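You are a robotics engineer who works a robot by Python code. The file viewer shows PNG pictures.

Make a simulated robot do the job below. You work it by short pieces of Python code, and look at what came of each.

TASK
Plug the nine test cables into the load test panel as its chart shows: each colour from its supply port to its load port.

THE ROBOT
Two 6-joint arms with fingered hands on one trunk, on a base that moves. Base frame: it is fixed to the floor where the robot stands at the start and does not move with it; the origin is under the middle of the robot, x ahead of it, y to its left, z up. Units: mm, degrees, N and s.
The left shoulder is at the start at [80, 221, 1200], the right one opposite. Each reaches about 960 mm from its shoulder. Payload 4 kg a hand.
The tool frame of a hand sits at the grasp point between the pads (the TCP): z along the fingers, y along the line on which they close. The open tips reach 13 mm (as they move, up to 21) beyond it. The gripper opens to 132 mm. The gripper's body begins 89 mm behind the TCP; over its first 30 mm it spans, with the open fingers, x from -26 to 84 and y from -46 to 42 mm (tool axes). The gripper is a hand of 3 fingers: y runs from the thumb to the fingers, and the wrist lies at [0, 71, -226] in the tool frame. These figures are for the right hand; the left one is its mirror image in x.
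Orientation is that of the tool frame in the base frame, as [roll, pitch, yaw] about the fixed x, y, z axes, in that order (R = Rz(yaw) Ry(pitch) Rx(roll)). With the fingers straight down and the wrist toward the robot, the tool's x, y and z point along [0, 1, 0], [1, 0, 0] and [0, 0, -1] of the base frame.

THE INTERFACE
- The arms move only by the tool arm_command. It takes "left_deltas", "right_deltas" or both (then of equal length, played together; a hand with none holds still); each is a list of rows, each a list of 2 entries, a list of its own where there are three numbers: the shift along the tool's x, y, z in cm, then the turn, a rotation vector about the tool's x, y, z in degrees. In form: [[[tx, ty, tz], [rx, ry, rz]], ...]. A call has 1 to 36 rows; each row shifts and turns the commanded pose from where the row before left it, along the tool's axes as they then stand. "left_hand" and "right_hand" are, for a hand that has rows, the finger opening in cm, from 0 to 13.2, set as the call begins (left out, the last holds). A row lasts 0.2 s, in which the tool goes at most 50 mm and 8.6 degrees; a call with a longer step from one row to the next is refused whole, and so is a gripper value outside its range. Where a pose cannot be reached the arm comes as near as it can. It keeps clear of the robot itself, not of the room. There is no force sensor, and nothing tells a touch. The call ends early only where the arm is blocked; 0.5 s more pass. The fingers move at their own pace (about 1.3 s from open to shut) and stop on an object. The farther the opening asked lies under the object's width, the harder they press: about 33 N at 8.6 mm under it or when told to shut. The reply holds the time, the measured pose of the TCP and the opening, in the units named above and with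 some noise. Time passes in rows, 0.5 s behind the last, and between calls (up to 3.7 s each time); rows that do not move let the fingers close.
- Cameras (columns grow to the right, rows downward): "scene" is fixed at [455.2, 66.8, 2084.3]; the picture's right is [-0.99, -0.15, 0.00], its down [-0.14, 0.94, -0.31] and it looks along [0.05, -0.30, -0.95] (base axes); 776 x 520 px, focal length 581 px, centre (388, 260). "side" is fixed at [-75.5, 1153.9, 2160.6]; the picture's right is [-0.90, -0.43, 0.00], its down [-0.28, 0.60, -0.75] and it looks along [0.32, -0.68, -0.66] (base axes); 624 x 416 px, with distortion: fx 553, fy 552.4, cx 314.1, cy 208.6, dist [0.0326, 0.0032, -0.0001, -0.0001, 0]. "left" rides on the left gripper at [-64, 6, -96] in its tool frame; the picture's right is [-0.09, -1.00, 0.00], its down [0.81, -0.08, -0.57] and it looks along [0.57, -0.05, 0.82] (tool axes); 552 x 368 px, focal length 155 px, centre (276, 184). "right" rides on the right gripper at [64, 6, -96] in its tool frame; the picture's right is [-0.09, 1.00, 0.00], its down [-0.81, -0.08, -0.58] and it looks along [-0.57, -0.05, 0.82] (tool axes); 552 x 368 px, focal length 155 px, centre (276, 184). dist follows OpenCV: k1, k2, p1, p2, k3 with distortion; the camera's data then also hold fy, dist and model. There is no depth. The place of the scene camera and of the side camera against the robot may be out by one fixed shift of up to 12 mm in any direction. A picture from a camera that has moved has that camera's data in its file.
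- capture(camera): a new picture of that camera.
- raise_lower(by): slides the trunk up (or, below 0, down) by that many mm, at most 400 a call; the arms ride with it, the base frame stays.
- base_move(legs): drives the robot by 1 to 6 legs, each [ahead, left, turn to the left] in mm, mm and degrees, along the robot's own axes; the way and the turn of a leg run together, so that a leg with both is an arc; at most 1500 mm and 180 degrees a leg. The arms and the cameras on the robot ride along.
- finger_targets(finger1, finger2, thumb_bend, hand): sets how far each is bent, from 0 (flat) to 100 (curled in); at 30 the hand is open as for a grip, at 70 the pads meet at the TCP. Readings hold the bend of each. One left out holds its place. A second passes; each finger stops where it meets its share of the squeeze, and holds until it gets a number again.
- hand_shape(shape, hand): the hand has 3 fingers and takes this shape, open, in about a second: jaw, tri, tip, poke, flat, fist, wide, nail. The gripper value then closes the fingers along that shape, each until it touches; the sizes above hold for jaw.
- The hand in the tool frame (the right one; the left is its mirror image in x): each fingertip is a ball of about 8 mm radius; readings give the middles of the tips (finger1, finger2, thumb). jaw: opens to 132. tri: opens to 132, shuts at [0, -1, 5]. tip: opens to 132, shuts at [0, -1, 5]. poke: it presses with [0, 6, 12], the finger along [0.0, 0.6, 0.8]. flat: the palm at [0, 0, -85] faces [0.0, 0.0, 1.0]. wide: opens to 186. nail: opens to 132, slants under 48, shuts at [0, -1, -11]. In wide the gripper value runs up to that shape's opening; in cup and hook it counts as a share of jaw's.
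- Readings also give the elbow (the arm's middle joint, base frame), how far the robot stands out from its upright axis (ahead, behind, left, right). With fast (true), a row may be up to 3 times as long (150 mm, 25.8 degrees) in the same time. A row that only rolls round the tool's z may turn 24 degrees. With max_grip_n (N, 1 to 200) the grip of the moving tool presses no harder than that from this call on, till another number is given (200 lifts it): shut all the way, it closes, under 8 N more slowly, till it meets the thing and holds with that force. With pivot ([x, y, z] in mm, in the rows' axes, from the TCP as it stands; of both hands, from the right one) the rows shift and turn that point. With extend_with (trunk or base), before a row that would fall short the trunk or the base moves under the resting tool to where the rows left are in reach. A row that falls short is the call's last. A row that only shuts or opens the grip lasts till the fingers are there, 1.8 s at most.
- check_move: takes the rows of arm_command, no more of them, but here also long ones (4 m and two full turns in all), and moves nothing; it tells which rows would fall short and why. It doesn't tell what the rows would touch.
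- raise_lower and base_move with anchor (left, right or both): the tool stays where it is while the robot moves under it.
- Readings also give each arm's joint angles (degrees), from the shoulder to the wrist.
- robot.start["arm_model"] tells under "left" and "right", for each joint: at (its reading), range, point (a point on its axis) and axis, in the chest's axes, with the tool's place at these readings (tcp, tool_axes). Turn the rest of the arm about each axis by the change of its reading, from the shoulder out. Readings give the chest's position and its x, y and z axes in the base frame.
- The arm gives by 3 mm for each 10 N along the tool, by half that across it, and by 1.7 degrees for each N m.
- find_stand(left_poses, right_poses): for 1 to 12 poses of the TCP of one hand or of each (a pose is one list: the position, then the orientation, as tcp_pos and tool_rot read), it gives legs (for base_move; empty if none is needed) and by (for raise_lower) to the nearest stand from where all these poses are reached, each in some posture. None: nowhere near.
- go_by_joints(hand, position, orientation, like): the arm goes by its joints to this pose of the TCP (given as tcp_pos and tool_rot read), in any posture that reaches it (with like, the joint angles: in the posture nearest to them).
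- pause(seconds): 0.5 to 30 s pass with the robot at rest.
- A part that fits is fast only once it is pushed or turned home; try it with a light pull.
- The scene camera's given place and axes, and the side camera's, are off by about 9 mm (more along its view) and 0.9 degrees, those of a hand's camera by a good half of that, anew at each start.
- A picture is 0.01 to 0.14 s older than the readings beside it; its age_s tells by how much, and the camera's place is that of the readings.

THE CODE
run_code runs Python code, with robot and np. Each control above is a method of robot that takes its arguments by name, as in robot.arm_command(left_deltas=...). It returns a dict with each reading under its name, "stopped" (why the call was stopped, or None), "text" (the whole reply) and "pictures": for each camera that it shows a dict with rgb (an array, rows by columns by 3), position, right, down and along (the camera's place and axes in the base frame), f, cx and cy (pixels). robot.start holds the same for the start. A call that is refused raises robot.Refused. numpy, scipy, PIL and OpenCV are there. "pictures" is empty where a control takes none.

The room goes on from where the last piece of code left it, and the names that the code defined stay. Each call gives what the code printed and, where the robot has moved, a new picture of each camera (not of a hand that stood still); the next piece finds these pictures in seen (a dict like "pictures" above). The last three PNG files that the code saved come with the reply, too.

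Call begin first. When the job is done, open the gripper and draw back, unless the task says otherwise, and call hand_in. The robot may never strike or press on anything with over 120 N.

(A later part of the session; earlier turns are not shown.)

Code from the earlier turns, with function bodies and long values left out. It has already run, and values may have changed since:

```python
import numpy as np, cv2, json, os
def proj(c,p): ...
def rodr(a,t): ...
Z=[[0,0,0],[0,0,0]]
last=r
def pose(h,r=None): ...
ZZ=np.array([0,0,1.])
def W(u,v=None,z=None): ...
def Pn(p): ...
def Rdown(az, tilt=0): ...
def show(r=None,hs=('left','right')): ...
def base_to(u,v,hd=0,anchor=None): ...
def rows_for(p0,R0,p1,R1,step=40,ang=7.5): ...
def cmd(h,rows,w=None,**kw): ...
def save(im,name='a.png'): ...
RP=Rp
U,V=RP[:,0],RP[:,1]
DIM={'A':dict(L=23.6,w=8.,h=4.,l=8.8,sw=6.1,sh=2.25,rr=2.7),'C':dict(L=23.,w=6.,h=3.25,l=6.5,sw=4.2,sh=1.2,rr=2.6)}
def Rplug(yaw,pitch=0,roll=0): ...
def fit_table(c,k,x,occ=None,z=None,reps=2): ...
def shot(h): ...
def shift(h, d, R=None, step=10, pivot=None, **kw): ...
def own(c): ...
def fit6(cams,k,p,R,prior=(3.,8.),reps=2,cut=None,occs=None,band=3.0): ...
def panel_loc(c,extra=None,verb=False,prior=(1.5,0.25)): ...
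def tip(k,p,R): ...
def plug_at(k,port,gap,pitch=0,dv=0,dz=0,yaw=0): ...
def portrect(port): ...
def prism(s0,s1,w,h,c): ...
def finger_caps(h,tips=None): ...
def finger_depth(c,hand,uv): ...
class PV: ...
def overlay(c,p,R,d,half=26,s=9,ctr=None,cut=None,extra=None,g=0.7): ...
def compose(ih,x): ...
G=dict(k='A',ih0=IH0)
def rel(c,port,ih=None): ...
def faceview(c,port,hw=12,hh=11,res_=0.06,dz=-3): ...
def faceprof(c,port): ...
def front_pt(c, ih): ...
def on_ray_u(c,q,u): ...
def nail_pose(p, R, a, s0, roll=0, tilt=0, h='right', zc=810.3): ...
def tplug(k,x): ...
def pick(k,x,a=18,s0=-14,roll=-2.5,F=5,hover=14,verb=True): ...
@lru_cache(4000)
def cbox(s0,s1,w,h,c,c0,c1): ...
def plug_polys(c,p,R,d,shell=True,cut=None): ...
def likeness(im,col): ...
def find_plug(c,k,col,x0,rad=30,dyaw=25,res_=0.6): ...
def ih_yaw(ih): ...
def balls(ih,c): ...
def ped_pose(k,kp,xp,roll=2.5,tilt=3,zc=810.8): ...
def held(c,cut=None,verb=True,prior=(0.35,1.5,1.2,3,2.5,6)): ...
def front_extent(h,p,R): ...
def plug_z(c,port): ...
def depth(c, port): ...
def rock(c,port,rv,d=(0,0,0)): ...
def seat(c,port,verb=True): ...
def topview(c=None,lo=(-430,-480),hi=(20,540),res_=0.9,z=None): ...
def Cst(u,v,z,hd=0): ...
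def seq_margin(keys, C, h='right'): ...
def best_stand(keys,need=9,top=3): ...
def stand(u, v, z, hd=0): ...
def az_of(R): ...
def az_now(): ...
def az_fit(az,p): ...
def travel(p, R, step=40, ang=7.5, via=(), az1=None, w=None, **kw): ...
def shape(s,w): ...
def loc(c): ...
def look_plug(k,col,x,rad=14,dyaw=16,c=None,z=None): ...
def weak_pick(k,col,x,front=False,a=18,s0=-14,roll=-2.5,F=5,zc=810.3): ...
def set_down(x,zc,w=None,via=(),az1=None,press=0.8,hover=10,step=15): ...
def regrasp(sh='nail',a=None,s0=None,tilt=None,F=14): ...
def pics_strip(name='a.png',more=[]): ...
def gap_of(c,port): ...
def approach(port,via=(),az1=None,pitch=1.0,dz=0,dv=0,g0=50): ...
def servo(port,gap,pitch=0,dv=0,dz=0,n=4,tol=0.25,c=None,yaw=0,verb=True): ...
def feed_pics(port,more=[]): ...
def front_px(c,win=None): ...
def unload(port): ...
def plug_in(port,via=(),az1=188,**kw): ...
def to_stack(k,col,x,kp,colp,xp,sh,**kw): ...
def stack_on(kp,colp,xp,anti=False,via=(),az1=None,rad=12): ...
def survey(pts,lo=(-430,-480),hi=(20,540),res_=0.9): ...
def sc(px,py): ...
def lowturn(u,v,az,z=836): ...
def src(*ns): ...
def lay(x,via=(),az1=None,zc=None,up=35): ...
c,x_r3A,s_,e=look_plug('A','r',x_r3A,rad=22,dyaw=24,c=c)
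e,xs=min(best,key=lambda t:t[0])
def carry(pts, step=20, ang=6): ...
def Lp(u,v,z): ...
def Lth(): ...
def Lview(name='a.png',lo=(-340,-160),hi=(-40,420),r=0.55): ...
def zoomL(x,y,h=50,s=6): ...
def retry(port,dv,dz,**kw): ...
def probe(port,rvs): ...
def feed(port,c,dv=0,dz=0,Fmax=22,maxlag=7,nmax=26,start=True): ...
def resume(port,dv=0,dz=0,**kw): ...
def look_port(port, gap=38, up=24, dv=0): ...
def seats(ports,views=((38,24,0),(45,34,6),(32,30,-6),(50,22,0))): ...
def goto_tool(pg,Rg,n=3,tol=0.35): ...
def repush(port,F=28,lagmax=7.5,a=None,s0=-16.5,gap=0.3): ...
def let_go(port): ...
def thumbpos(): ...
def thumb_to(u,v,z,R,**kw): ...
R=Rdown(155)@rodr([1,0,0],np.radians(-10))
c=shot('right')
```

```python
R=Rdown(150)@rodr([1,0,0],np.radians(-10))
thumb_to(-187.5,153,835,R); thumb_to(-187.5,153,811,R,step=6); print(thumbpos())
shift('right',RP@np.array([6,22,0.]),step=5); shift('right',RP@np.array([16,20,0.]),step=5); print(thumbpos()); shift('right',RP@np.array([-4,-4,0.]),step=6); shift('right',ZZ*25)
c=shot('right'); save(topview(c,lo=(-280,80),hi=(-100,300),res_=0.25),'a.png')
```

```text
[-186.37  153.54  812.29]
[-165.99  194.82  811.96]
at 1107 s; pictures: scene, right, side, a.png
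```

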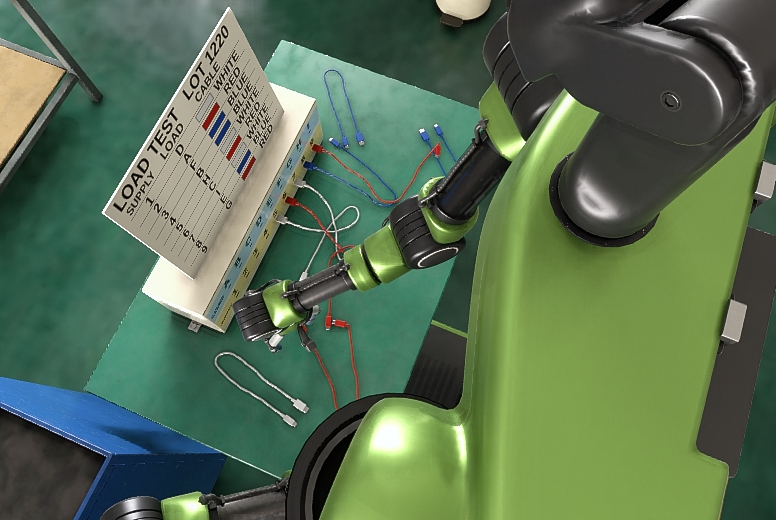

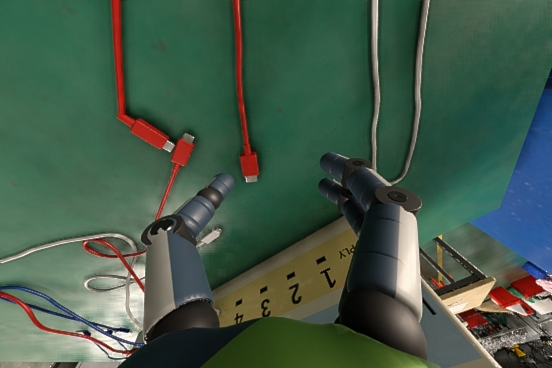

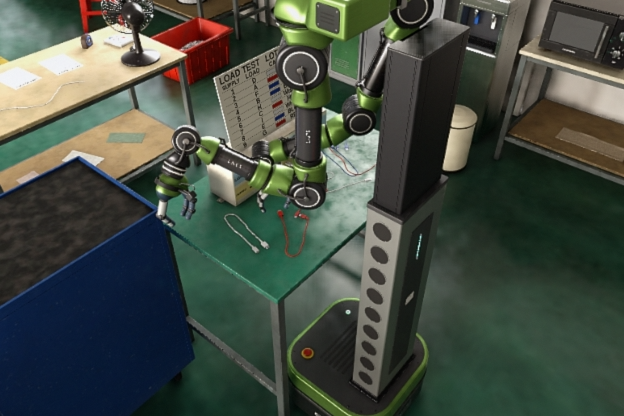

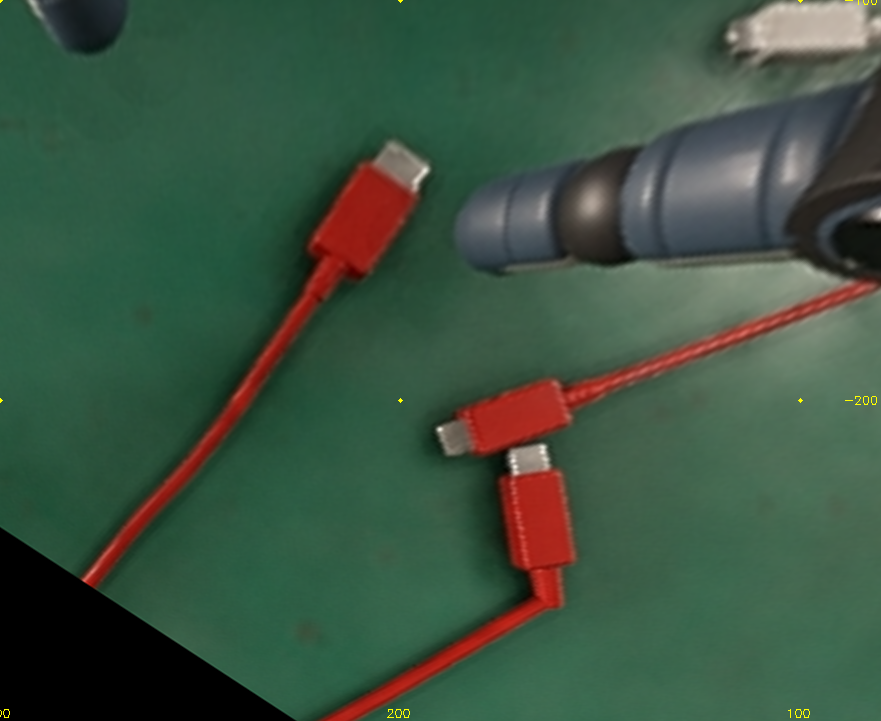

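```python
R=Rdown(170)@rodr([1,0,0],np.radians(-10))
thumb_to(-229,186,835,R); thumb_to(-229,186,810.5,R,step=6); print(thumbpos())
shift('right',RP@np.array([-3,-22,0.]),step=5); shift('right',RP@np.array([-12,-22,0.]),step=5); print(thumbpos()); shift('right',RP@np.array([3,4,0.]),step=6); shift('right',ZZ*30)
c=shot('right'); save(topview(c,lo=(-320,60),hi=(-120,300),res_=0.28),'a.png')
```

```text
[-228.9   188.82  810.62]
[-244.54  143.41  810.09]
at 1115 s; pictures: scene, right, side, a.png
```

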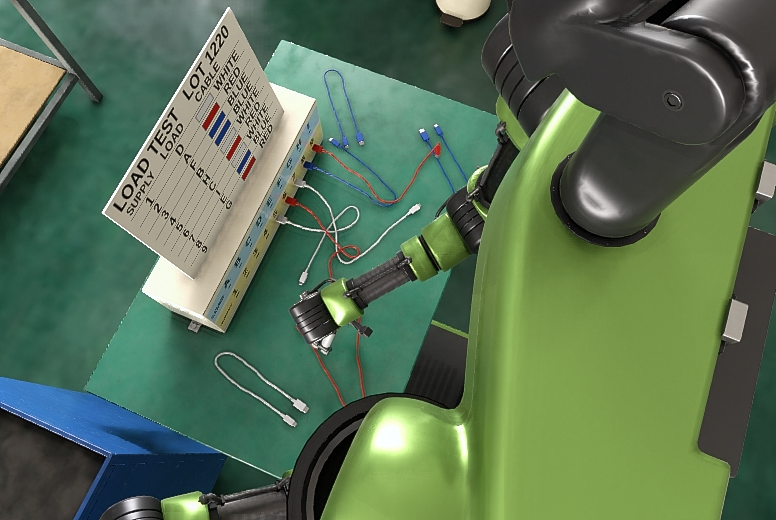

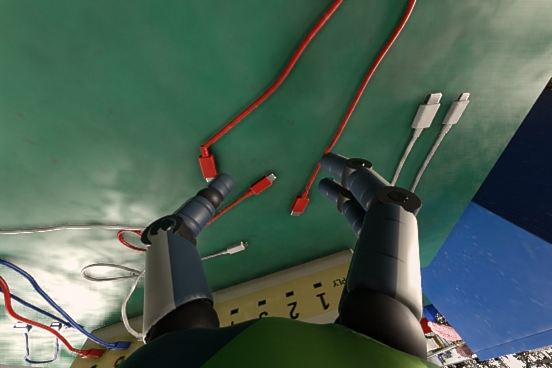

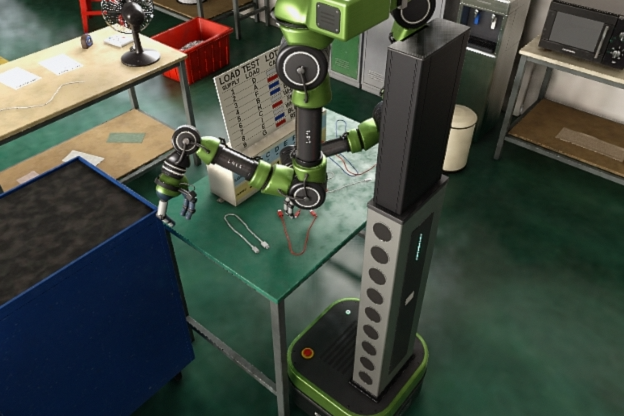

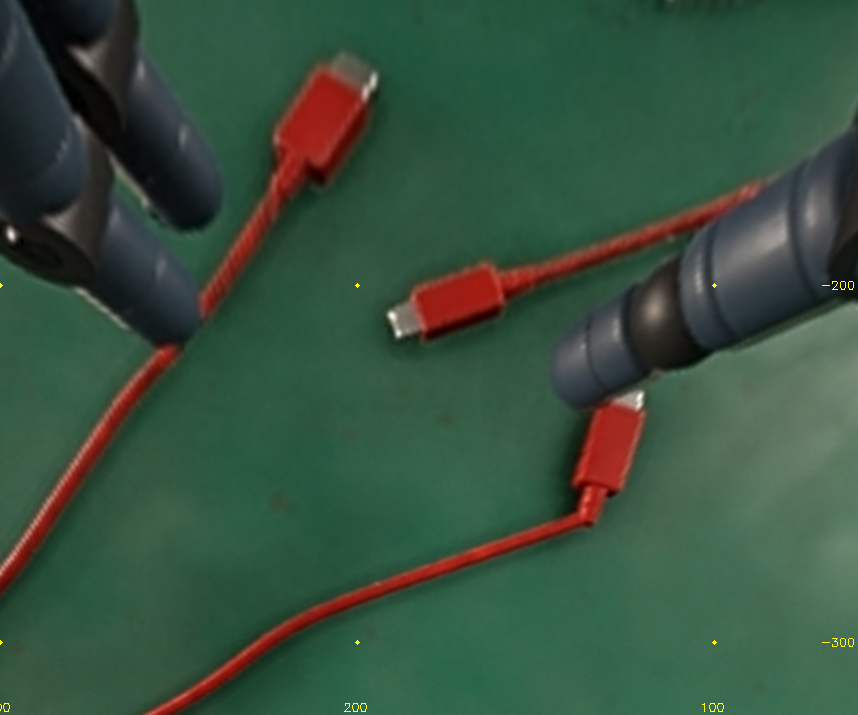

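```python
for u,v in[(-525,188),(-570,188),(-610,188),(-570,120)]:
    print(u,v,[round(seq_margin(k,Cst(u,v,1586,0))) for k in([(-160,212,845,165),(-160,212,798,165)],[(-200,200,825,128),(-205,180,805,128),(-205,180,846,124)])])
```

```text
-525 188 [12, 4]
-570 188 [-99, 6]
-610 188 [-99, -99]
-570 120 [-99, -99]
at 1115 s; pictures: none, as the robot has not moved
```

```python
ok=to_stack('A','r',np.array([-146.,203,-33]),'C','r',np.array([-208.,184,110]),'jaw',anti=True); print(ok,az_now()); show()
```

```text
pick [-145.39  203.77  -33.37] sc 1.25 z 0.6 [-0.34  0.23  1.82] w 8.9 8.8 fit [ 0.59  0.63 -0.07 -2.75  1.66  3.72] 0.8
stack: pedestal [-207.52  182.33  109.66] sc 1.29 err [0.31 0.05 0.09] on top [-197.46  159.49  -68.  ] [1.7 1.3] dyaw 2 tilt [-0.64 -0.14 -0.18] 0.65
regrasp err [0.43 0.54 0.6 ] w 10.2 fit [ 0.44  1.76  0.63 -2.52  0.31  4.44] 0.75 balls [-36.62   8.41   0.47 -12.88  13.52   1.88 -20.58 -14.16   2.32]
True 125.90926365495949
t 1143.3 stopped None base [308.6, -92.9, -15.0] chest [311.1, -93.8, 1586.5]
  left panel [-194.82  655.33 1116.4 ] rot [-179.8, 0.5, -15.8] w 29.5 q [35.1, -7.2, 0.0, 126.2, -31.7, -92.3, -135.2]
  right panel [-207.89  180.52  835.7 ] rot [178.1, 3.4, 111.1] w 10.2 q [-42.9, 6.1, 0.0, 63.9, 1.7, -108.0, 8.0]
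at 1143 s; pictures: scene, right, side, a.png
```

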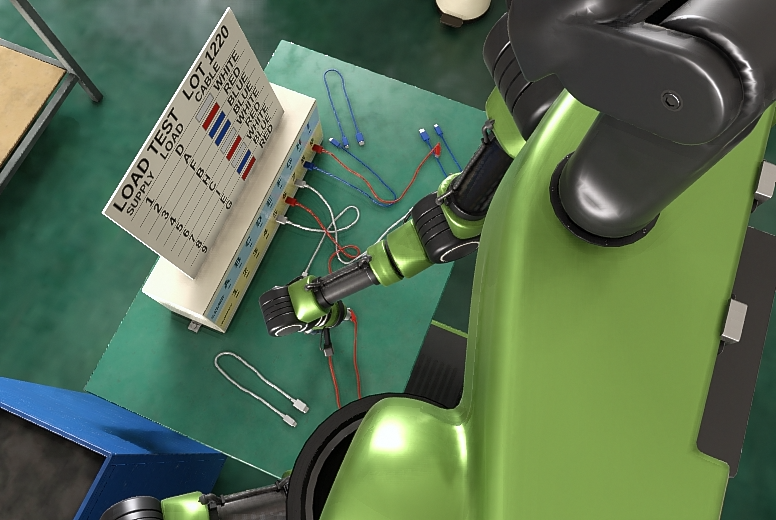

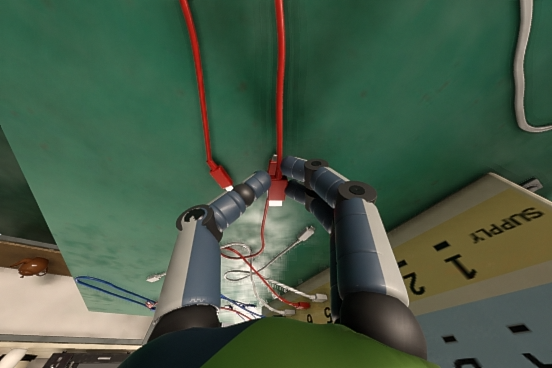

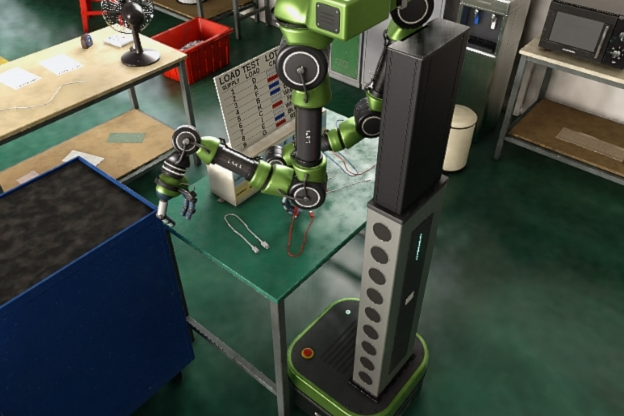

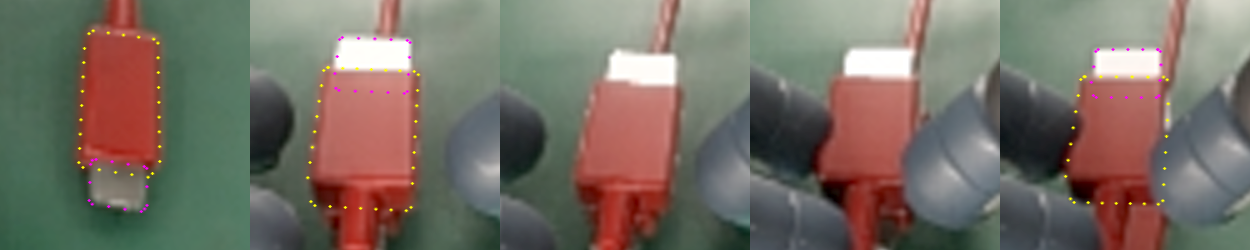

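```python
r_=plug_in('2',via=[(W(-150,175,840),160)]); print(r_); show()
```

```text
in hand [ 0.15  1.53  0.98 -0.87  0.15  5.2 ] 0.76 w 10.2
  in hand [0.17 1.32 1.08 0.16 2.1  5.63] 0.8 w 10.2
  front extents at home [-6.74 -7.45 -5.72 -8.18 -4.15] f0 -0.92
  servo [-3.04 -0.08  0.13 -0.09  0.88  0.32]
[-1.8 -0.1 0.6 g10.0 f-0.0 L-0.2] [-0.9 0.5 -0.1 g9.9 f-0.2 L-0.2] [-0.6 0.2 0.1 g10.0 f-0.8 L0.5] [0.1 -0.0 -0.6 g9.4 f-0.1 L0.9] [0.8 -0.2 -0.3 g9.1 f-0.8 L1.2] [1.4 -0.4 -0.4 g8.7 f-0.8 L1.6] [1.6 -0.4 -0.6 g8.6 f-0.8 L2.4] [2.0 -0.5 -0.3 g8.0 f-1.0 L2.9] R[2.8 -0.4 -0.0 g7.1 f-1.0 L2.6] [3.2 -0.7 -0.1 g6.7 f-1.0 L4.1] r[3.8 -0.3 -0.5 g6.5 f-1.0 L5.5] r[4.2 -0.2 -0.5 g6.2 f-1.0 L6.2] r[4.8 -0.2 0.1 g5.3 f-1.5 L6.6] r[5.2 -0.4 0.1 g4.9 f-1.5 L6.2] r[5.5 -0.3 0.1 g5.1 f-2.0 L6.8] r[5.6 -0.1 -0.0 g5.1 f-2.0 L6.8] r[5.7 0.2 -0.1 g4.6 f-1.5 L6.7] r[7.1 0.1 -0.2 g3.9 f-2.0 L6.3] r[8.2 0.2 0.3 g2.3 f-2.1 L5.2] r[9.1 0.5 -0.2 g1.0 f-1.2 L5.2] r[9.7 0.5 -0.2 g1.0 f-1.7 L5.7]
  2 steps 30 w 11.1
steps
t 1169.0 stopped None base [308.6, -92.9, -15.0] chest [308.4, -93.6, 1585.8]
  left panel [-195.86  655.36 1116.1 ] rot [-179.8, 0.3, -15.8] w 29.5 q [35.1, -7.1, 0.0, 126.1, -31.7, -92.3, -135.1]
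  right panel [-20.07 147.73 849.9 ] rot [177.7, 5.0, 175.8] w 11.1 q [-31.2, 20.4, 0.0, 46.2, -37.4, -79.9, -56.6]
at 1169 s; pictures: scene, right, side, a.png
```

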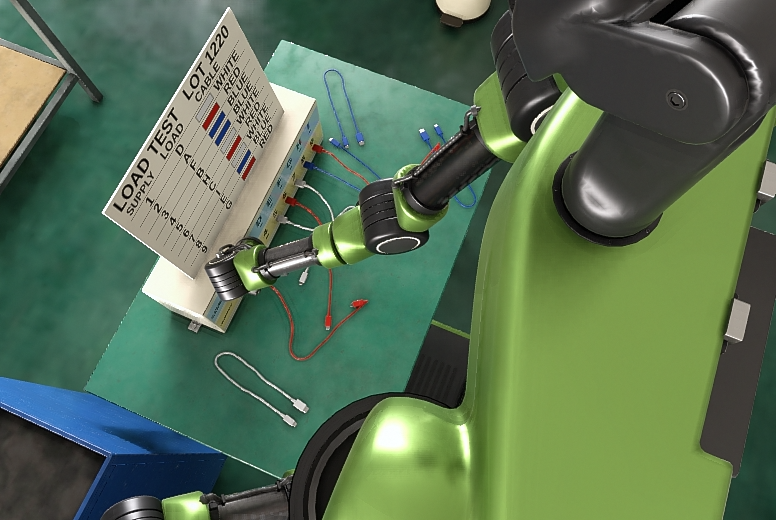

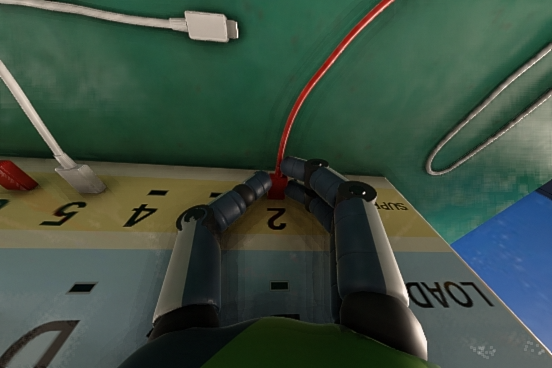

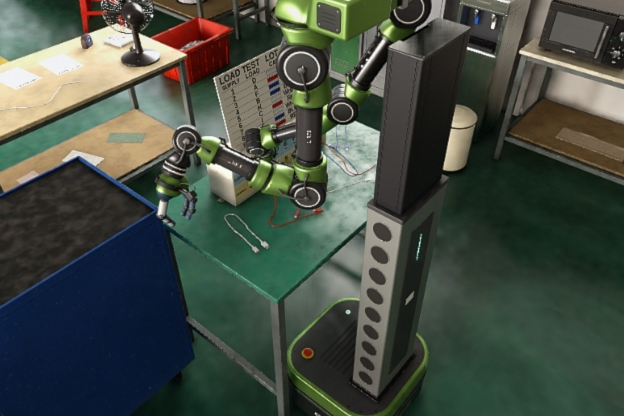

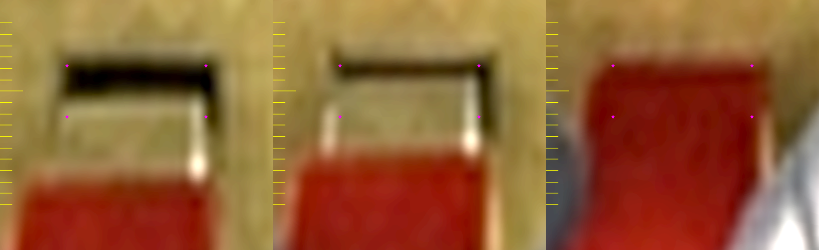

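```python
RK=[(0,0,-2),(0,0,2),(0,-2,0),(0,2,0),(2,0,0),(-2,0,0),(0,0,2),(0,0,-2),(0,2,0),(0,-2,0),(-2,0,0),(2,0,0)]
def finish(port,F=28,lagmax=7.8,n=10,dv=0,dz=0):
    cmd('right',[Z],max_grip_n=F); c=G['c']; r_=rel(c,port); r0=r_[0]; log=[]
    for i in range(n):
        lag=G['ucmd']-r_[0]; du=float(np.clip(lagmax-lag,0,1.2)); e=r_[1:3]-[dv,dz]; lat=-np.where(np.abs(e)>0.25,np.clip(0.6*e,-.5,.5),0)
        rock(c,port,RK[i%12],(du,*lat)); G['ucmd']+=du; c=panel_loc(shot('right')); G['fp'].append(c); r_=rel(c,port); g,f=gap_of(c,port); G['flast']=0.5*G['flast']+0.5*(f+G['f0'])
        log.append('[%.1f g%.1f f%.1f L%.1f]'%(r_[0],g,f,G['ucmd']-r_[0]))
        if r_[0]>DIM[G['k']]['l']+3.4 and i%2: break
    print('  finish',' '.join(log),'w',last['right_grip_width']); G['c']=c
finish('2'); let_go('2'); S2=seats('2'); shift('right',-U*60+ZZ*40,step=25); save(topview(),'a.png')
```

```text
finish [10.0 g1.0 f-2.0 L6.5] [10.3 g0.8 f-2.1 L7.5] [10.4 g0.5 f-2.2 L7.7] [10.4 g0.7 f-2.1 L7.8] [10.6 g0.3 f-2.3 L7.7] [10.5 g0.4 f-2.2 L7.8] [10.7 g0.4 f-2.2 L7.7] [10.7 g0.5 f-2.2 L7.8] [10.5 g0.6 f-2.1 L8.0] [10.7 g0.3 f-2.3 L7.8] w 11.0
seat 2 [0.03 0.05 0.01] [-0.24  0.01 -0.71] 0.77
2 [ 0.01 -0.23 -0.2  -0.1 ] mean -0.13
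at 1186 s; pictures: scene, right, side, a.png
```

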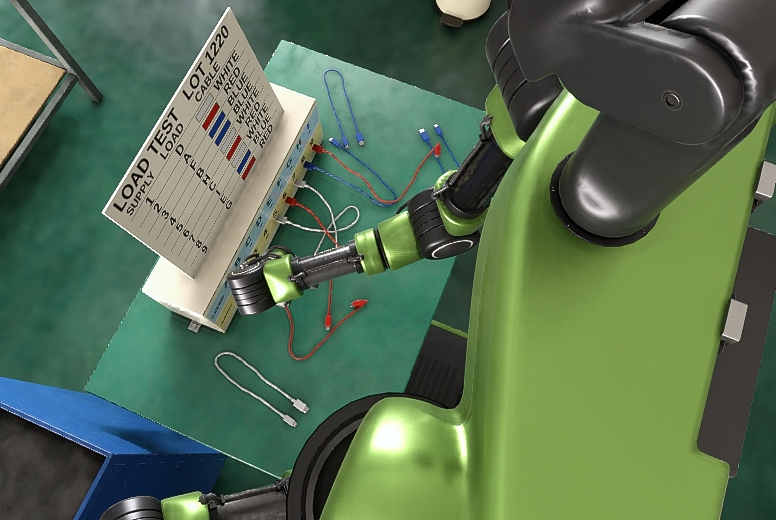

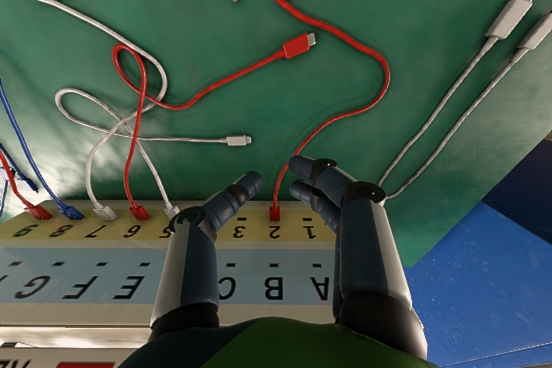

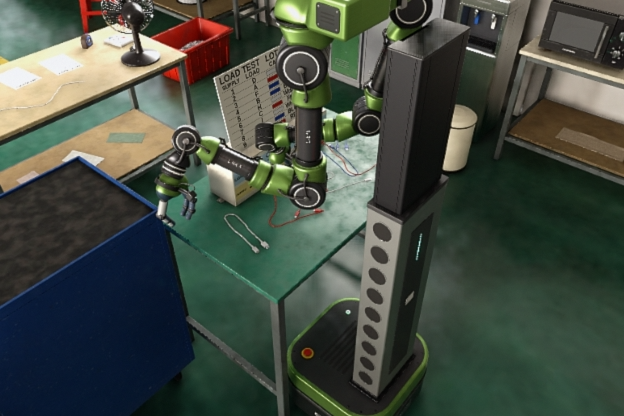

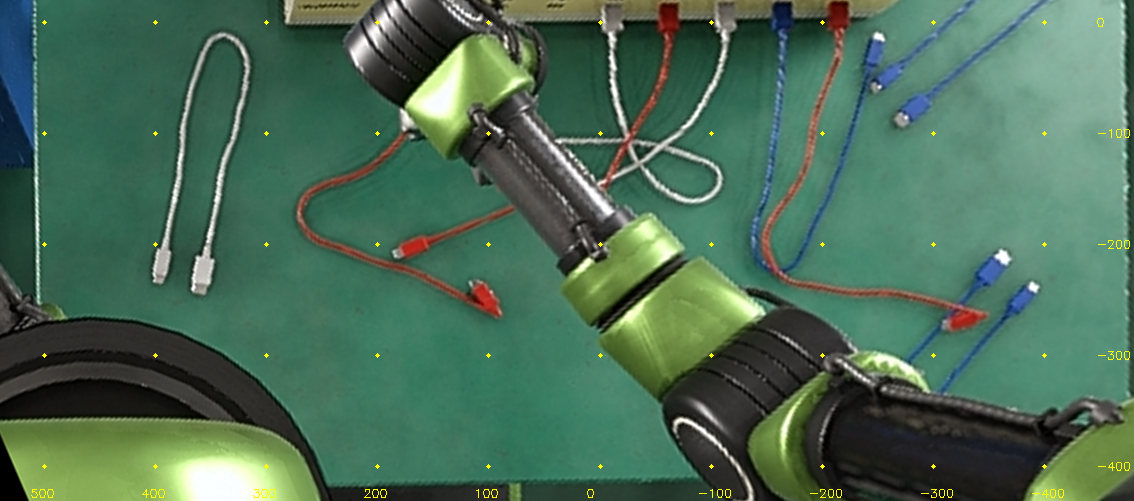

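```python
for u,v in[(-525,188),(-490,188),(-460,188)]:
    C=Cst(u,v,1586,0)
    print(u,v,[round(seq_margin(k,C)) for k in([(-110,150,890,186),(-300,150,836,186),(-300,150,836,18)],[(-300,150,836,18),(-225,360,845,18),(-225,360,798,18),(-215,402,805,18),(-215,402,845,14)],[(-215,402,836,14),(-270,310,836,60),(-240,230,836,110),(-170,200,836,160),(-80,200,850,188),(-20,200,850,190)])])
```

```text
-525 188 [5, 15, -99]
-490 188 [5, 13, 6]
-460 188 [-1, 10, 6]
at 1186 s; pictures: none, as the robot has not moved
```

```python
lowturn(-320,150,18); base_to(-490,186)
travel(W(-225,360,850),Rdown(18),az1=18); c=shot('right')
c,xA,s_,e=look_plug('A','w',np.array([-236.,363,180]),rad=18,dyaw=20,c=c); print(xA,s_,e)
c,xC,s_,e=look_plug('C','w',np.array([-227.,402,180]),rad=14,dyaw=20,c=c); print(xC,s_,e)
save(np.hstack([overlay(c,*tplug('A',xA),DIM['A'],half=30,s=6),overlay(c,*tplug('C',xC),DIM['C'],half=30,s=6)]),'b.png')
```

```text
Traceback (most recent call last):
  File "code147", line 1, in <module>
    lowturn(-320,150,18); base_to(-490,186)
    ~~~~~~~^^^^^^^^^^^^^
  File "code89", line 5, in lowturn
    shape('nail',32); p0=pose('right')[0]; travel(W(u,v,z),Rdown(az),via=[(W(u,v,max(p0[2],z)),az_now()),(W(u,v,z),az_now())],az1=az)
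                                           ~~~~~~^^^^^^^^^^^^^^^^^^^^^^^^^^^^^^^^^^^^^^^^^^^^^^^^^^^^^^^^^^^^^^^^^^^^^^^^^^^^^^^^^^^^
  File "code73", line 52, in travel
    if worst<1 or gap<-3: raise RuntimeError(f'travel: joint margin {worst:.1f}, clearance {gap:.0f}, az {a0:.0f}->{a1:.0f}, q={q}')
                          ^^^^^^^^^^^^^^^^^^^^^^^^^^^^^^^^^^^^^^^^^^^^^^^^^^^^^^^^^^^^^^^^^^^^^^^^^^^^^^^^^^^^^^^^^^^^^^^^^^^^^^^^^^
RuntimeError: travel: joint margin -1.1, clearance 103, az 186->18, q=[-37.61 -22.61   0.    90.28  44.09 -60.75  89.53]
at 1189 s; pictures: scene, right, side
```

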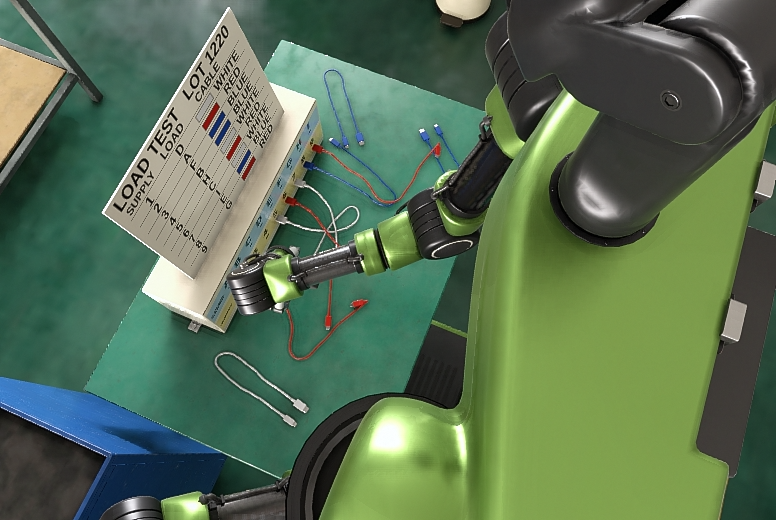

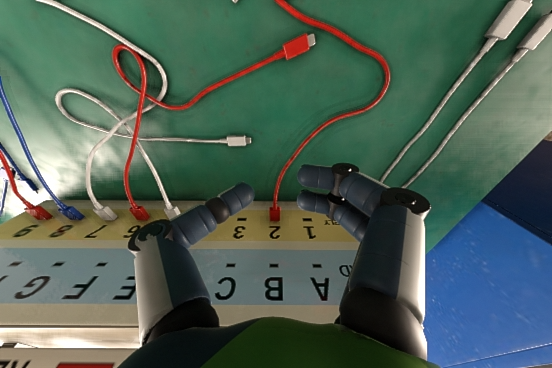

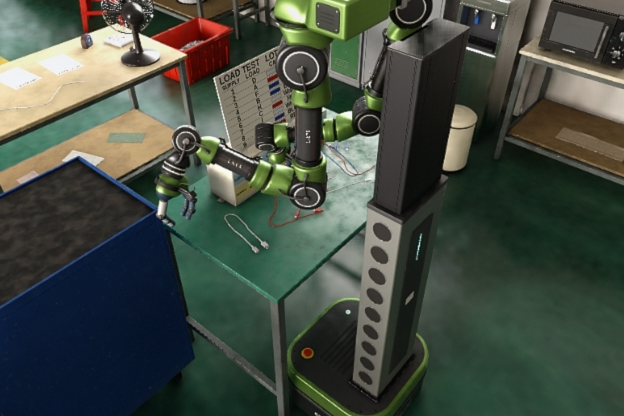

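```python
travel(W(-270,220,834),Rdown(18),via=[(W(-190,190,860),186),(W(-270,220,834),180)],az1=18); base_to(-490,186)
travel(W(-225,360,850),Rdown(18),az1=18); c=shot('right')
c,xA,s_,e=look_plug('A','w',np.array([-236.,363,180]),rad=18,dyaw=20,c=c); print(xA,s_,e)
c,xC,s_,e=look_plug('C','w',np.array([-227.,402,180]),rad=14,dyaw=20,c=c); print(xC,s_,e)
save(np.hstack([overlay(c,*tplug('A',xA),DIM['A'],half=30,s=6),overlay(c,*tplug('C',xC),DIM['C'],half=30,s=6)]),'b.png')
```

```text
[-235.24  363.95  168.36] 1.2624894 0.48321656779494254
[-227.41  401.15  168.87] 1.2814573 0.5746301140240929
at 1199 s; pictures: scene, right, left, side, b.png
```

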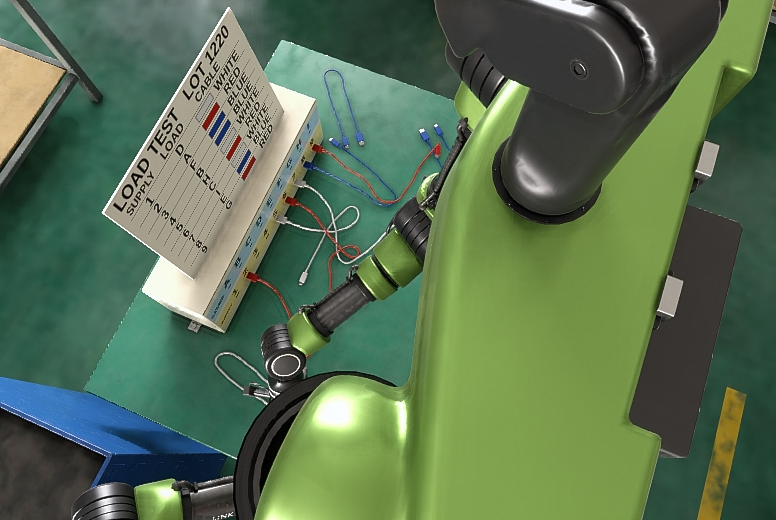

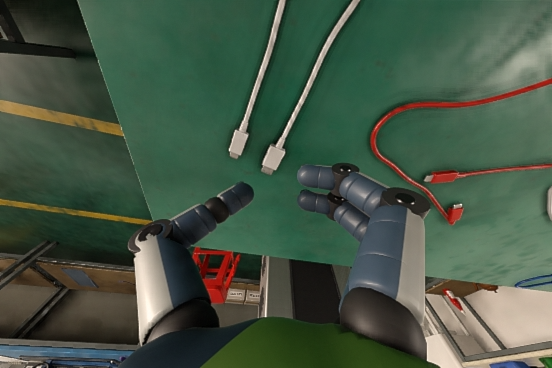

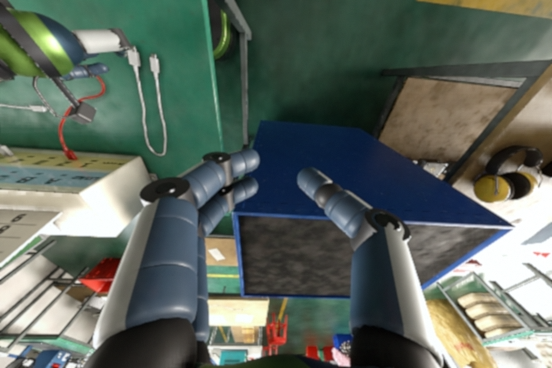

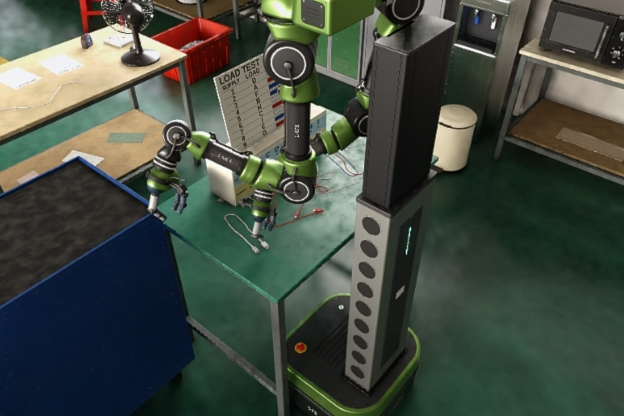

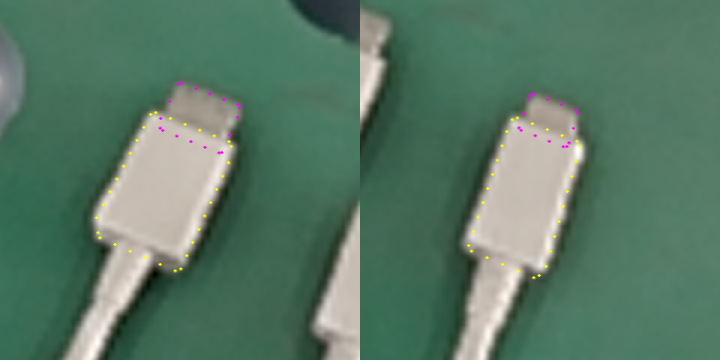

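```python
ok=to_stack('A','w',xA,'C','w',xC,'jaw'); print(ok,az_now()); show()
```

```text
pick [-234.69  363.29  168.79] sc 1.30 z 0.8 [-0.05  0.25  0.98] w 10.0 10.3 fit [ 0.16  0.79 -0.01 -2.72 -2.92 -0.32] 0.74
stack: pedestal [-228.39  401.01  171.9 ] sc 1.29 err [-0.43  0.93 -0.31] on top [-230.35  399.24  179.75] [1.8 0.4] dyaw 8 tilt [-9.99 -0.16 -1.01] 0.99
False 9.509263654959483
t 1212.5 stopped None base [341.5, -109.2, -15.0] chest [345.8, -104.4, 1587.1]
  left panel [-156.15  655.   1115.9 ] rot [-179.8, 0.4, -15.8] w 29.5 q [35.1, -7.2, 0.0, 126.2, -31.7, -92.3, -135.1]
  right panel [-206.57  402.84  804.  ] rot [178.4, -3.0, -5.3] w 21.4 q [-61.7, 17.5, 0.0, 41.8, 40.6, -32.5, 111.4]
at 1213 s; pictures: scene, right, side, a.png
```

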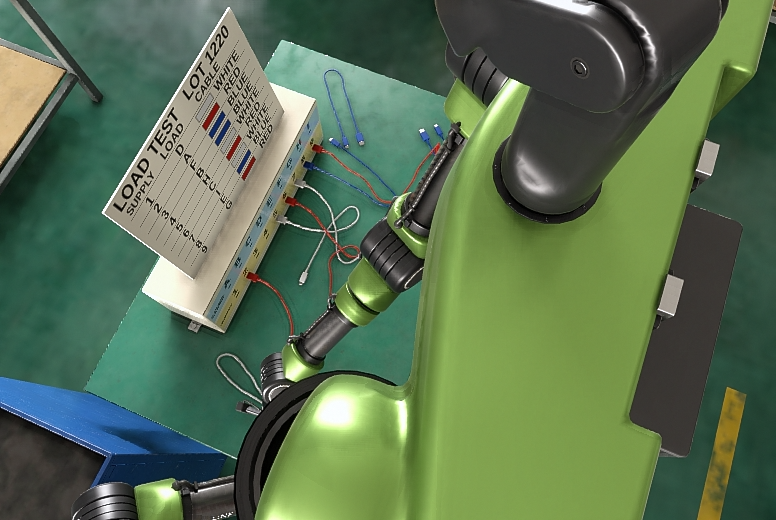

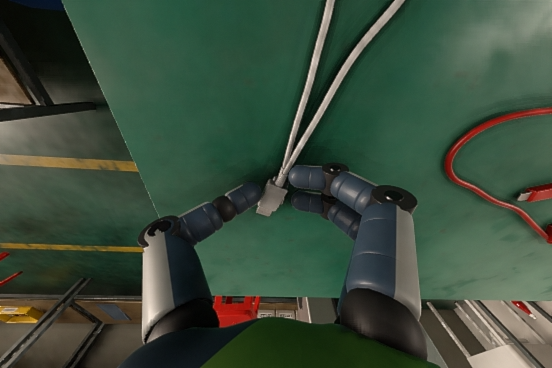

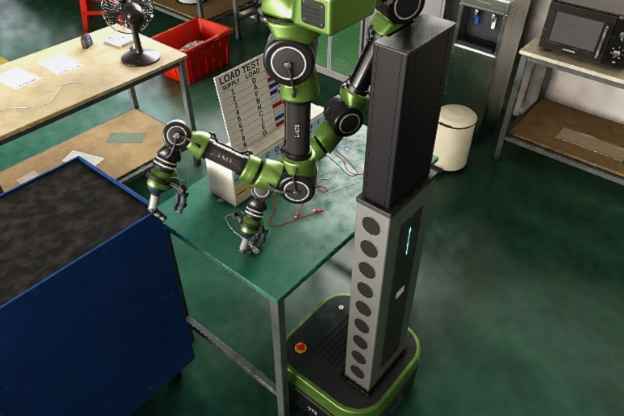

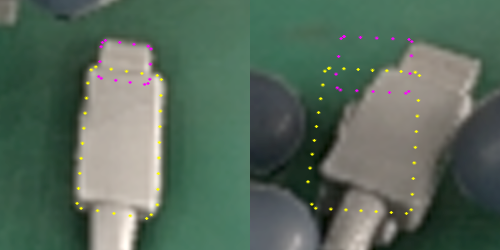

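```python
def refit_top(c=None,x0=None,dys=(-22,-11,0,11,22),show_=True):
    c=c or G['cs']; k=G['k']; zc=G['zs']; x0=G['xs'] if x0 is None else x0; best=[]; oc=own(c)
    ctr=x0[:2]-17*np.array([np.cos(np.radians(x0[2])),np.sin(np.radians(x0[2]))])
    for dy in dys:
        for lat in(-3,3):
            y=np.radians(x0[2]+dy); q=ctr+17*np.array([np.cos(y),np.sin(y)])+lat*np.array([-np.sin(y),np.cos(y)])
            xs,e=fit_table(c,k,np.r_[q,x0[2]+dy],z=zc,occ=oc,reps=3); best.append((e,xs))
    best.sort(key=lambda t:t[0]); e,xs=best[0]; print([(round(b[0],2),np.round(b[1],1).tolist()) for b in best[:4]])
    p6,R6,x6,e6=fit6([c],k,W(xs[0],xs[1],zc),Rplug(xs[2]),prior=(1.5,1.5,1.5,8,8,4),occs=[oc]); print('6d',x6,round(e6,2))
    if show_: save(np.hstack([overlay(c,p6,R6,None,half=32,s=7),overlay(c,W(xs[0],xs[1],zc),Rplug(xs[2]),DIM[k],half=32,s=7,ctr=proj(c,p6+R6@[-8,0,0]))]),'a.png')
    return xs,x6
xs,x6=refit_top(x0=np.array([-230.,406,160]),dys=(-10,0,10))
```

```text
[(np.float64(0.7), [-228.4, 408.3, 160.0]), (np.float64(0.7), [-228.3, 408.3, 159.8]), (np.float64(0.7), [-228.3, 408.3, 159.8]), (np.float64(0.81), [-228.0, 407.5, 147.5])]
6d [ 0.04  0.01 -0.05  0.05 -0.03  0.07] 0.7
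at 1213 s; pictures: a.png
```

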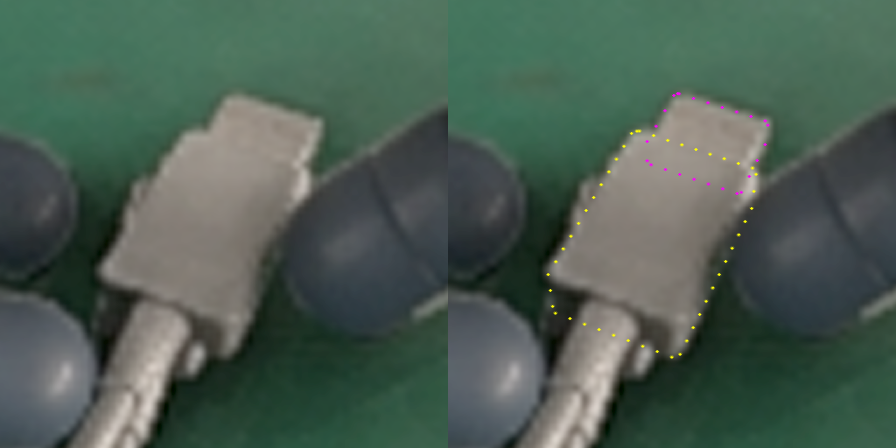

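```python
G['xs']=xs; regrasp('jaw',s0=-15.0,a=14); pics_strip(); print(az_now(),ih_yaw(G['ih'])); show()
```

```text
regrasp err [-0.4   0.56 -0.17] w 9.7 fit [0.1  0.01 0.18 1.33 1.25 5.77] 0.68 balls [-34.47   7.88  -1.09 -10.89  13.26  -0.15 -18.83 -13.97   1.98]
-7.190736345040506 8.373537063546024
t 1223.6 stopped None base [341.5, -109.2, -15.0] chest [345.9, -104.2, 1585.9]
  left panel [-156.24  654.98 1115.8 ] rot [-179.8, 0.4, -15.8] w 29.5 q [35.1, -7.2, 0.0, 126.2, -31.7, -92.3, -135.1]
  right panel [-207.94  405.27  835.8 ] rot [178.5, 3.6, -22.0] w 9.7 q [-61.0, 14.0, 0.0, 53.0, 29.2, -34.7, 140.0]
at 1224 s; pictures: scene, right, side, a.png
```

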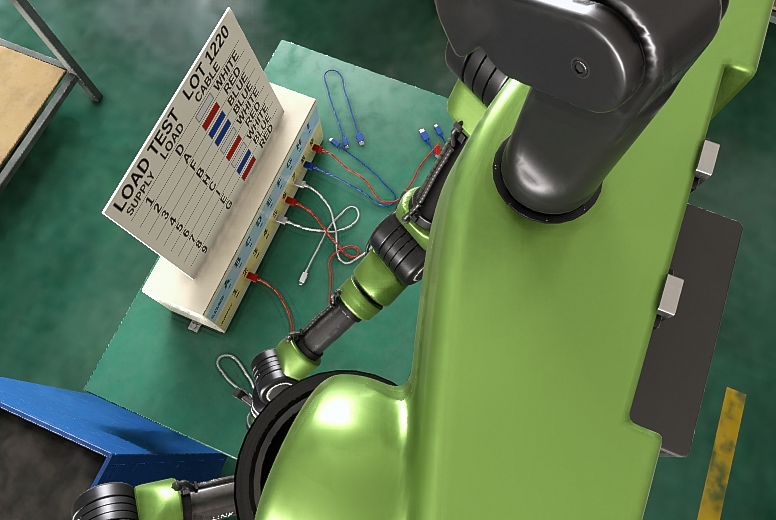

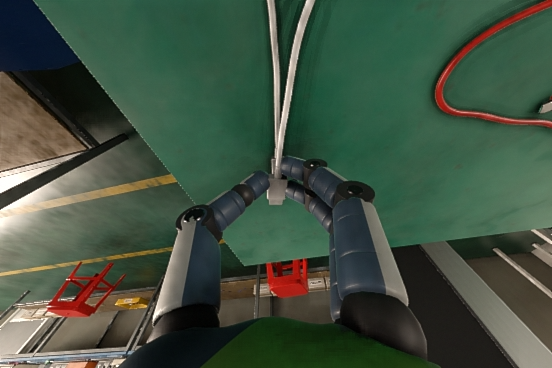

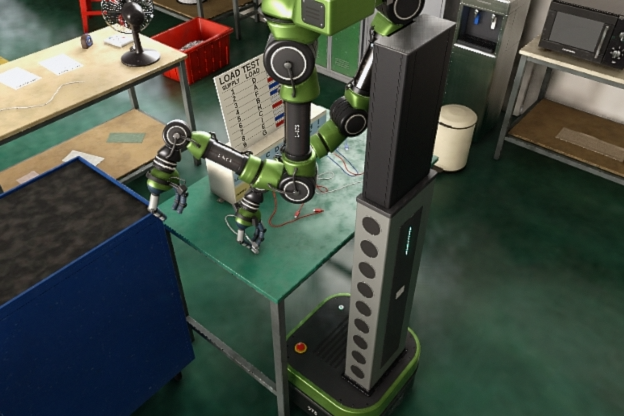

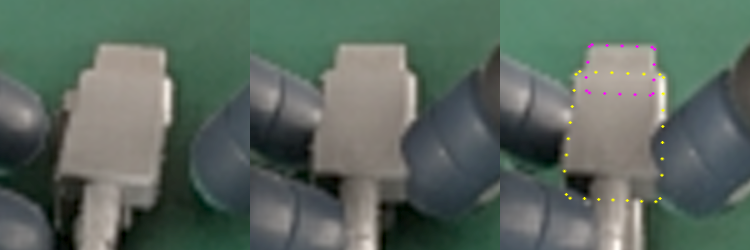

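```python
def feed(port,c,dv=0,dz=0,Fmax=26,maxlag=8,nmax=36,start=True):
    k=G['k']; l=DIM[k]['l']; pitch=G['pitch']
    if start: c=servo(port,2.5,pitch,dv,dz,c=c,tol=0.25,n=5); G['ucmd']=rel(c,port)[0]; G['fp']=[c]; G['firm']=False; G['flast']=G['f0']; G['gaps']=[]
    r_=rel(c,port); log=[]; nr=0; res_='steps'; gaps=G['gaps']; rolls=[(3,0,0),(-3,0,0),(-3,0,0),(3,0,0)]; nq=0
    for i in range(nmax):
        lag=G['ucmd']-r_[0]; e=r_[1:3]-[dv,dz]; lat=-np.where(np.abs(e)>0.25,np.clip(0.6*e,-.5,.5),0); du=1.0 if lag<maxlag-0.8 else 0.; tag=''
        if (not G['firm'] and lag>2.7 and nq<4) or nq in(1,3):
            du=0.4 if lag<3.4 else 0.; rock(c,port,rolls[nq],(du,*lat)); nq+=1; tag='R'
        elif (lag>4.0 and G['firm']) or nr%2: rock(c,port,RK[nr%12],(du,*lat)); nr+=1; tag='r'
        else: cmd('right',rows_for(np.zeros(3),c['tR'],RP@np.r_[du,lat],c['tR'])+[Z])
        G['ucmd']+=du; c=panel_loc(shot('right')); G['fp'].append(c); r_=rel(c,port); g,f=gap_of(c,port); lag=G['ucmd']-r_[0]; gaps.append(g); G['flast']=0.5*G['flast']+0.5*(f+G['f0'])
        log.append(tag+'[%.1f %.1f %.1f g%.1f f%.1f L%.1f]'%(*r_[:3],g,f,lag))
        if not G['firm']:
            if g<l-1.5 and r_[0]>1.8: G['firm']=True; cmd('right',[Z],max_grip_n=Fmax)
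            elif (lag>3.6 and nq==4) or (f<-1.9 and nq%2==0): res_='miss'; break
        elif nr%2==0 and nq%2==0 and r_[0]>l-0.8 and g<1.4: res_='home'; break
        elif f<-4.5 or r_[0]>l+3.4: res_='slip'; break
        if last['stopped']: res_='stopped'; break
    print(' '.join(log[:8]+log[8:-4:2]+log[max(8,len(log)-4):])); print(' ',port,res_,len(log),'w',last['right_grip_width']); G['c']=c
    return res_
def wrap_up(port,r_,dv=0,dz=0,**kw):
    if r_=='home': finish(port,dv=dv,dz=dz,**kw); let_go(port); feed_pics(port,[G['seatpic']])
    else: feed_pics(port)
    return r_
def plug_in(port,via=(),az1=188,dv=0,dz=0,**kw):
    c=approach(port,via=via,az1=az1); return wrap_up(port,feed(port,c,dv,dz,**kw),dv,dz)
def retry(port,dv,dz,**kw):
    lag=G['ucmd']-rel(G['c'],port)[0]; shift('right',-U*(lag+4)); return wrap_up(port,feed(port,panel_loc(shot('right')),dv=dv,dz=dz,**kw),dv,dz)
def resume(port,dv=0,dz=0,**kw): return wrap_up(port,feed(port,G['c'],dv=dv,dz=dz,start=False,**kw),dv,dz)
r_=plug_in('1',via=[(W(-255,335,837),50),(W(-235,255,836),110),(W(-165,225,838),160)]); print(r_); show()
```

```text
in hand [-0.09  0.44  0.35 -0.87  0.66  5.53] 0.7 w 9.4
  in hand [ 0.05  0.58  0.3  -0.02  0.7   5.63] 0.67 w 9.4
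  front extents at home [-5.9  -5.77 -4.23 -7.2  -2.87] f0 -0.12
  servo [-2.02 -0.18  0.03 -0.36  0.86  0.19]
[-1.1 0.5 -0.4 g10.2 f0.0 L0.1] [-0.9 -0.0 -0.2 g9.8 f0.1 L0.9] [0.2 -0.2 0.0 g8.5 f0.0 L0.8] [1.3 -0.2 0.3 g7.9 f-0.6 L0.7] [2.1 0.3 0.7 g6.9 f-0.9 L0.9] [2.5 -0.2 0.4 g6.7 f-0.9 L1.5] [3.0 -0.4 -0.2 g6.5 f-0.5 L2.0] [3.3 -0.6 -0.0 g6.2 f-0.7 L2.6] [4.3 -0.5 -0.2 g5.4 f-0.9 L2.6] [5.2 -0.4 -0.7 g5.1 f-0.9 L3.8] r[6.4 -1.0 -0.9 g4.2 f-1.0 L4.6] r[6.6 -0.2 -0.3 g3.3 f-0.9 L5.4] r[8.7 -0.4 -0.0 g1.8 f-1.3 L4.3] r[9.1 -0.1 -0.4 g1.1 f-1.1 L4.9]
  1 home 16 w 9.5
  finish [10.6 g0.4 f-1.9 L4.6] [10.6 g-0.1 f-2.1 L5.8] [11.4 g-0.4 f-1.6 L6.2] [11.2 g-0.6 f-1.4 L7.6] [11.3 g-0.2 f-2.1 L7.7] [11.3 g0.7 f-3.0 L7.7] [11.4 g-0.2 f-2.2 L7.8] [11.3 g-0.3 f-2.1 L7.9] [11.2 g-0.3 f-1.8 L7.9] [11.4 g-0.5 f-2.1 L7.7] w 9.8
seat 1 [-0.09  0.07 -0.  ] [-0.16  0.02 -1.14] 0.73
home
t 1262.3 stopped None base [341.5, -109.2, -15.0] chest [345.3, -105.5, 1586.1]
  left panel [-157.54  654.01 1116.5 ] rot [-179.8, 0.4, -15.8] w 29.5 q [35.1, -7.2, 0.0, 126.2, -31.7, -92.3, -135.2]
  right panel [-53.14 202.4  905.2 ] rot [178.0, 5.3, 173.6] w 19.8 q [-42.3, 11.1, 0.0, 69.6, -33.8, -98.6, -54.1]
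at 1262 s; pictures: scene, right, side, a.png
```

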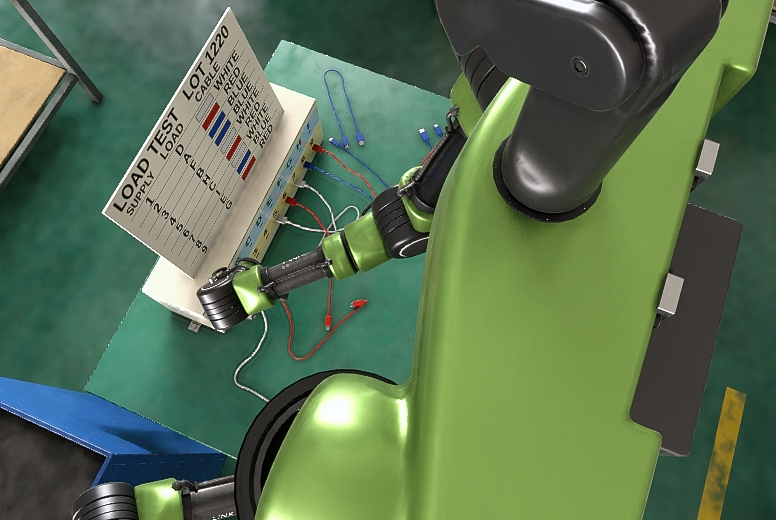

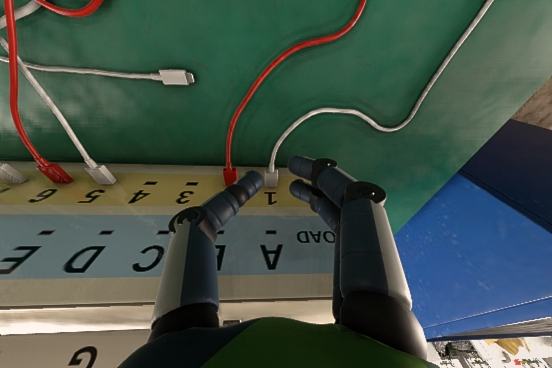

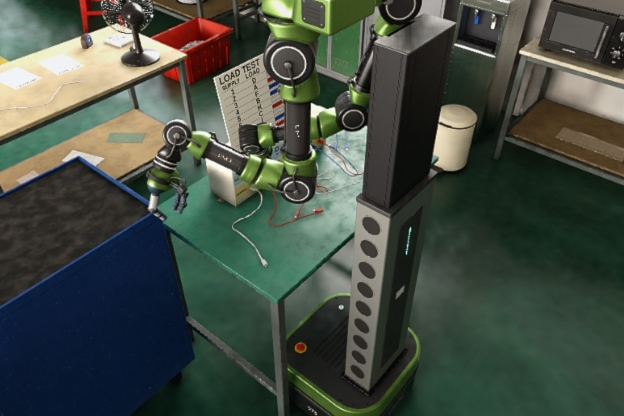

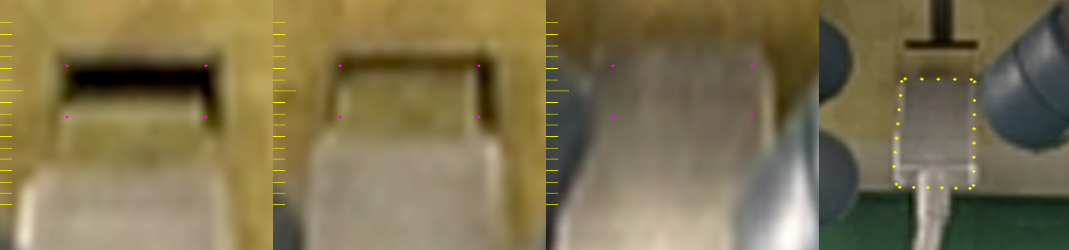

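```python
S=seats('1'); travel(W(-130,150,890),Rdown(186),az1=186); base_to(-600,-40)
shape('nail',32)
im=survey([(-200,-100,880,180),(-170,-270,880,180),(-250,-330,860,165)],lo=(-430,-480),hi=(90,-40),res_=0.6); save(im,'a.png'); save(topview(),'b.png'); show()
```

```text
1 [0.21 0.19 0.25 0.42] mean 0.27
t 1277.4 stopped None base [180.9, -288.8, -14.9] chest [186.2, -289.4, 1586.4]
  left panel [-264.57  436.01 1116.  ] rot [-179.8, 0.4, -15.8] w 29.5 q [35.1, -7.2, 0.0, 126.2, -31.7, -92.3, -135.2]
  right panel [-250.21 -329.96  858.5 ] rot [179.9, 0.3, 150.3] w 31.8 q [1.1, -11.1, 0.0, 85.9, -38.7, -86.7, -69.8]
at 1277 s; pictures: scene, right, left, side, a.png, b.png
```

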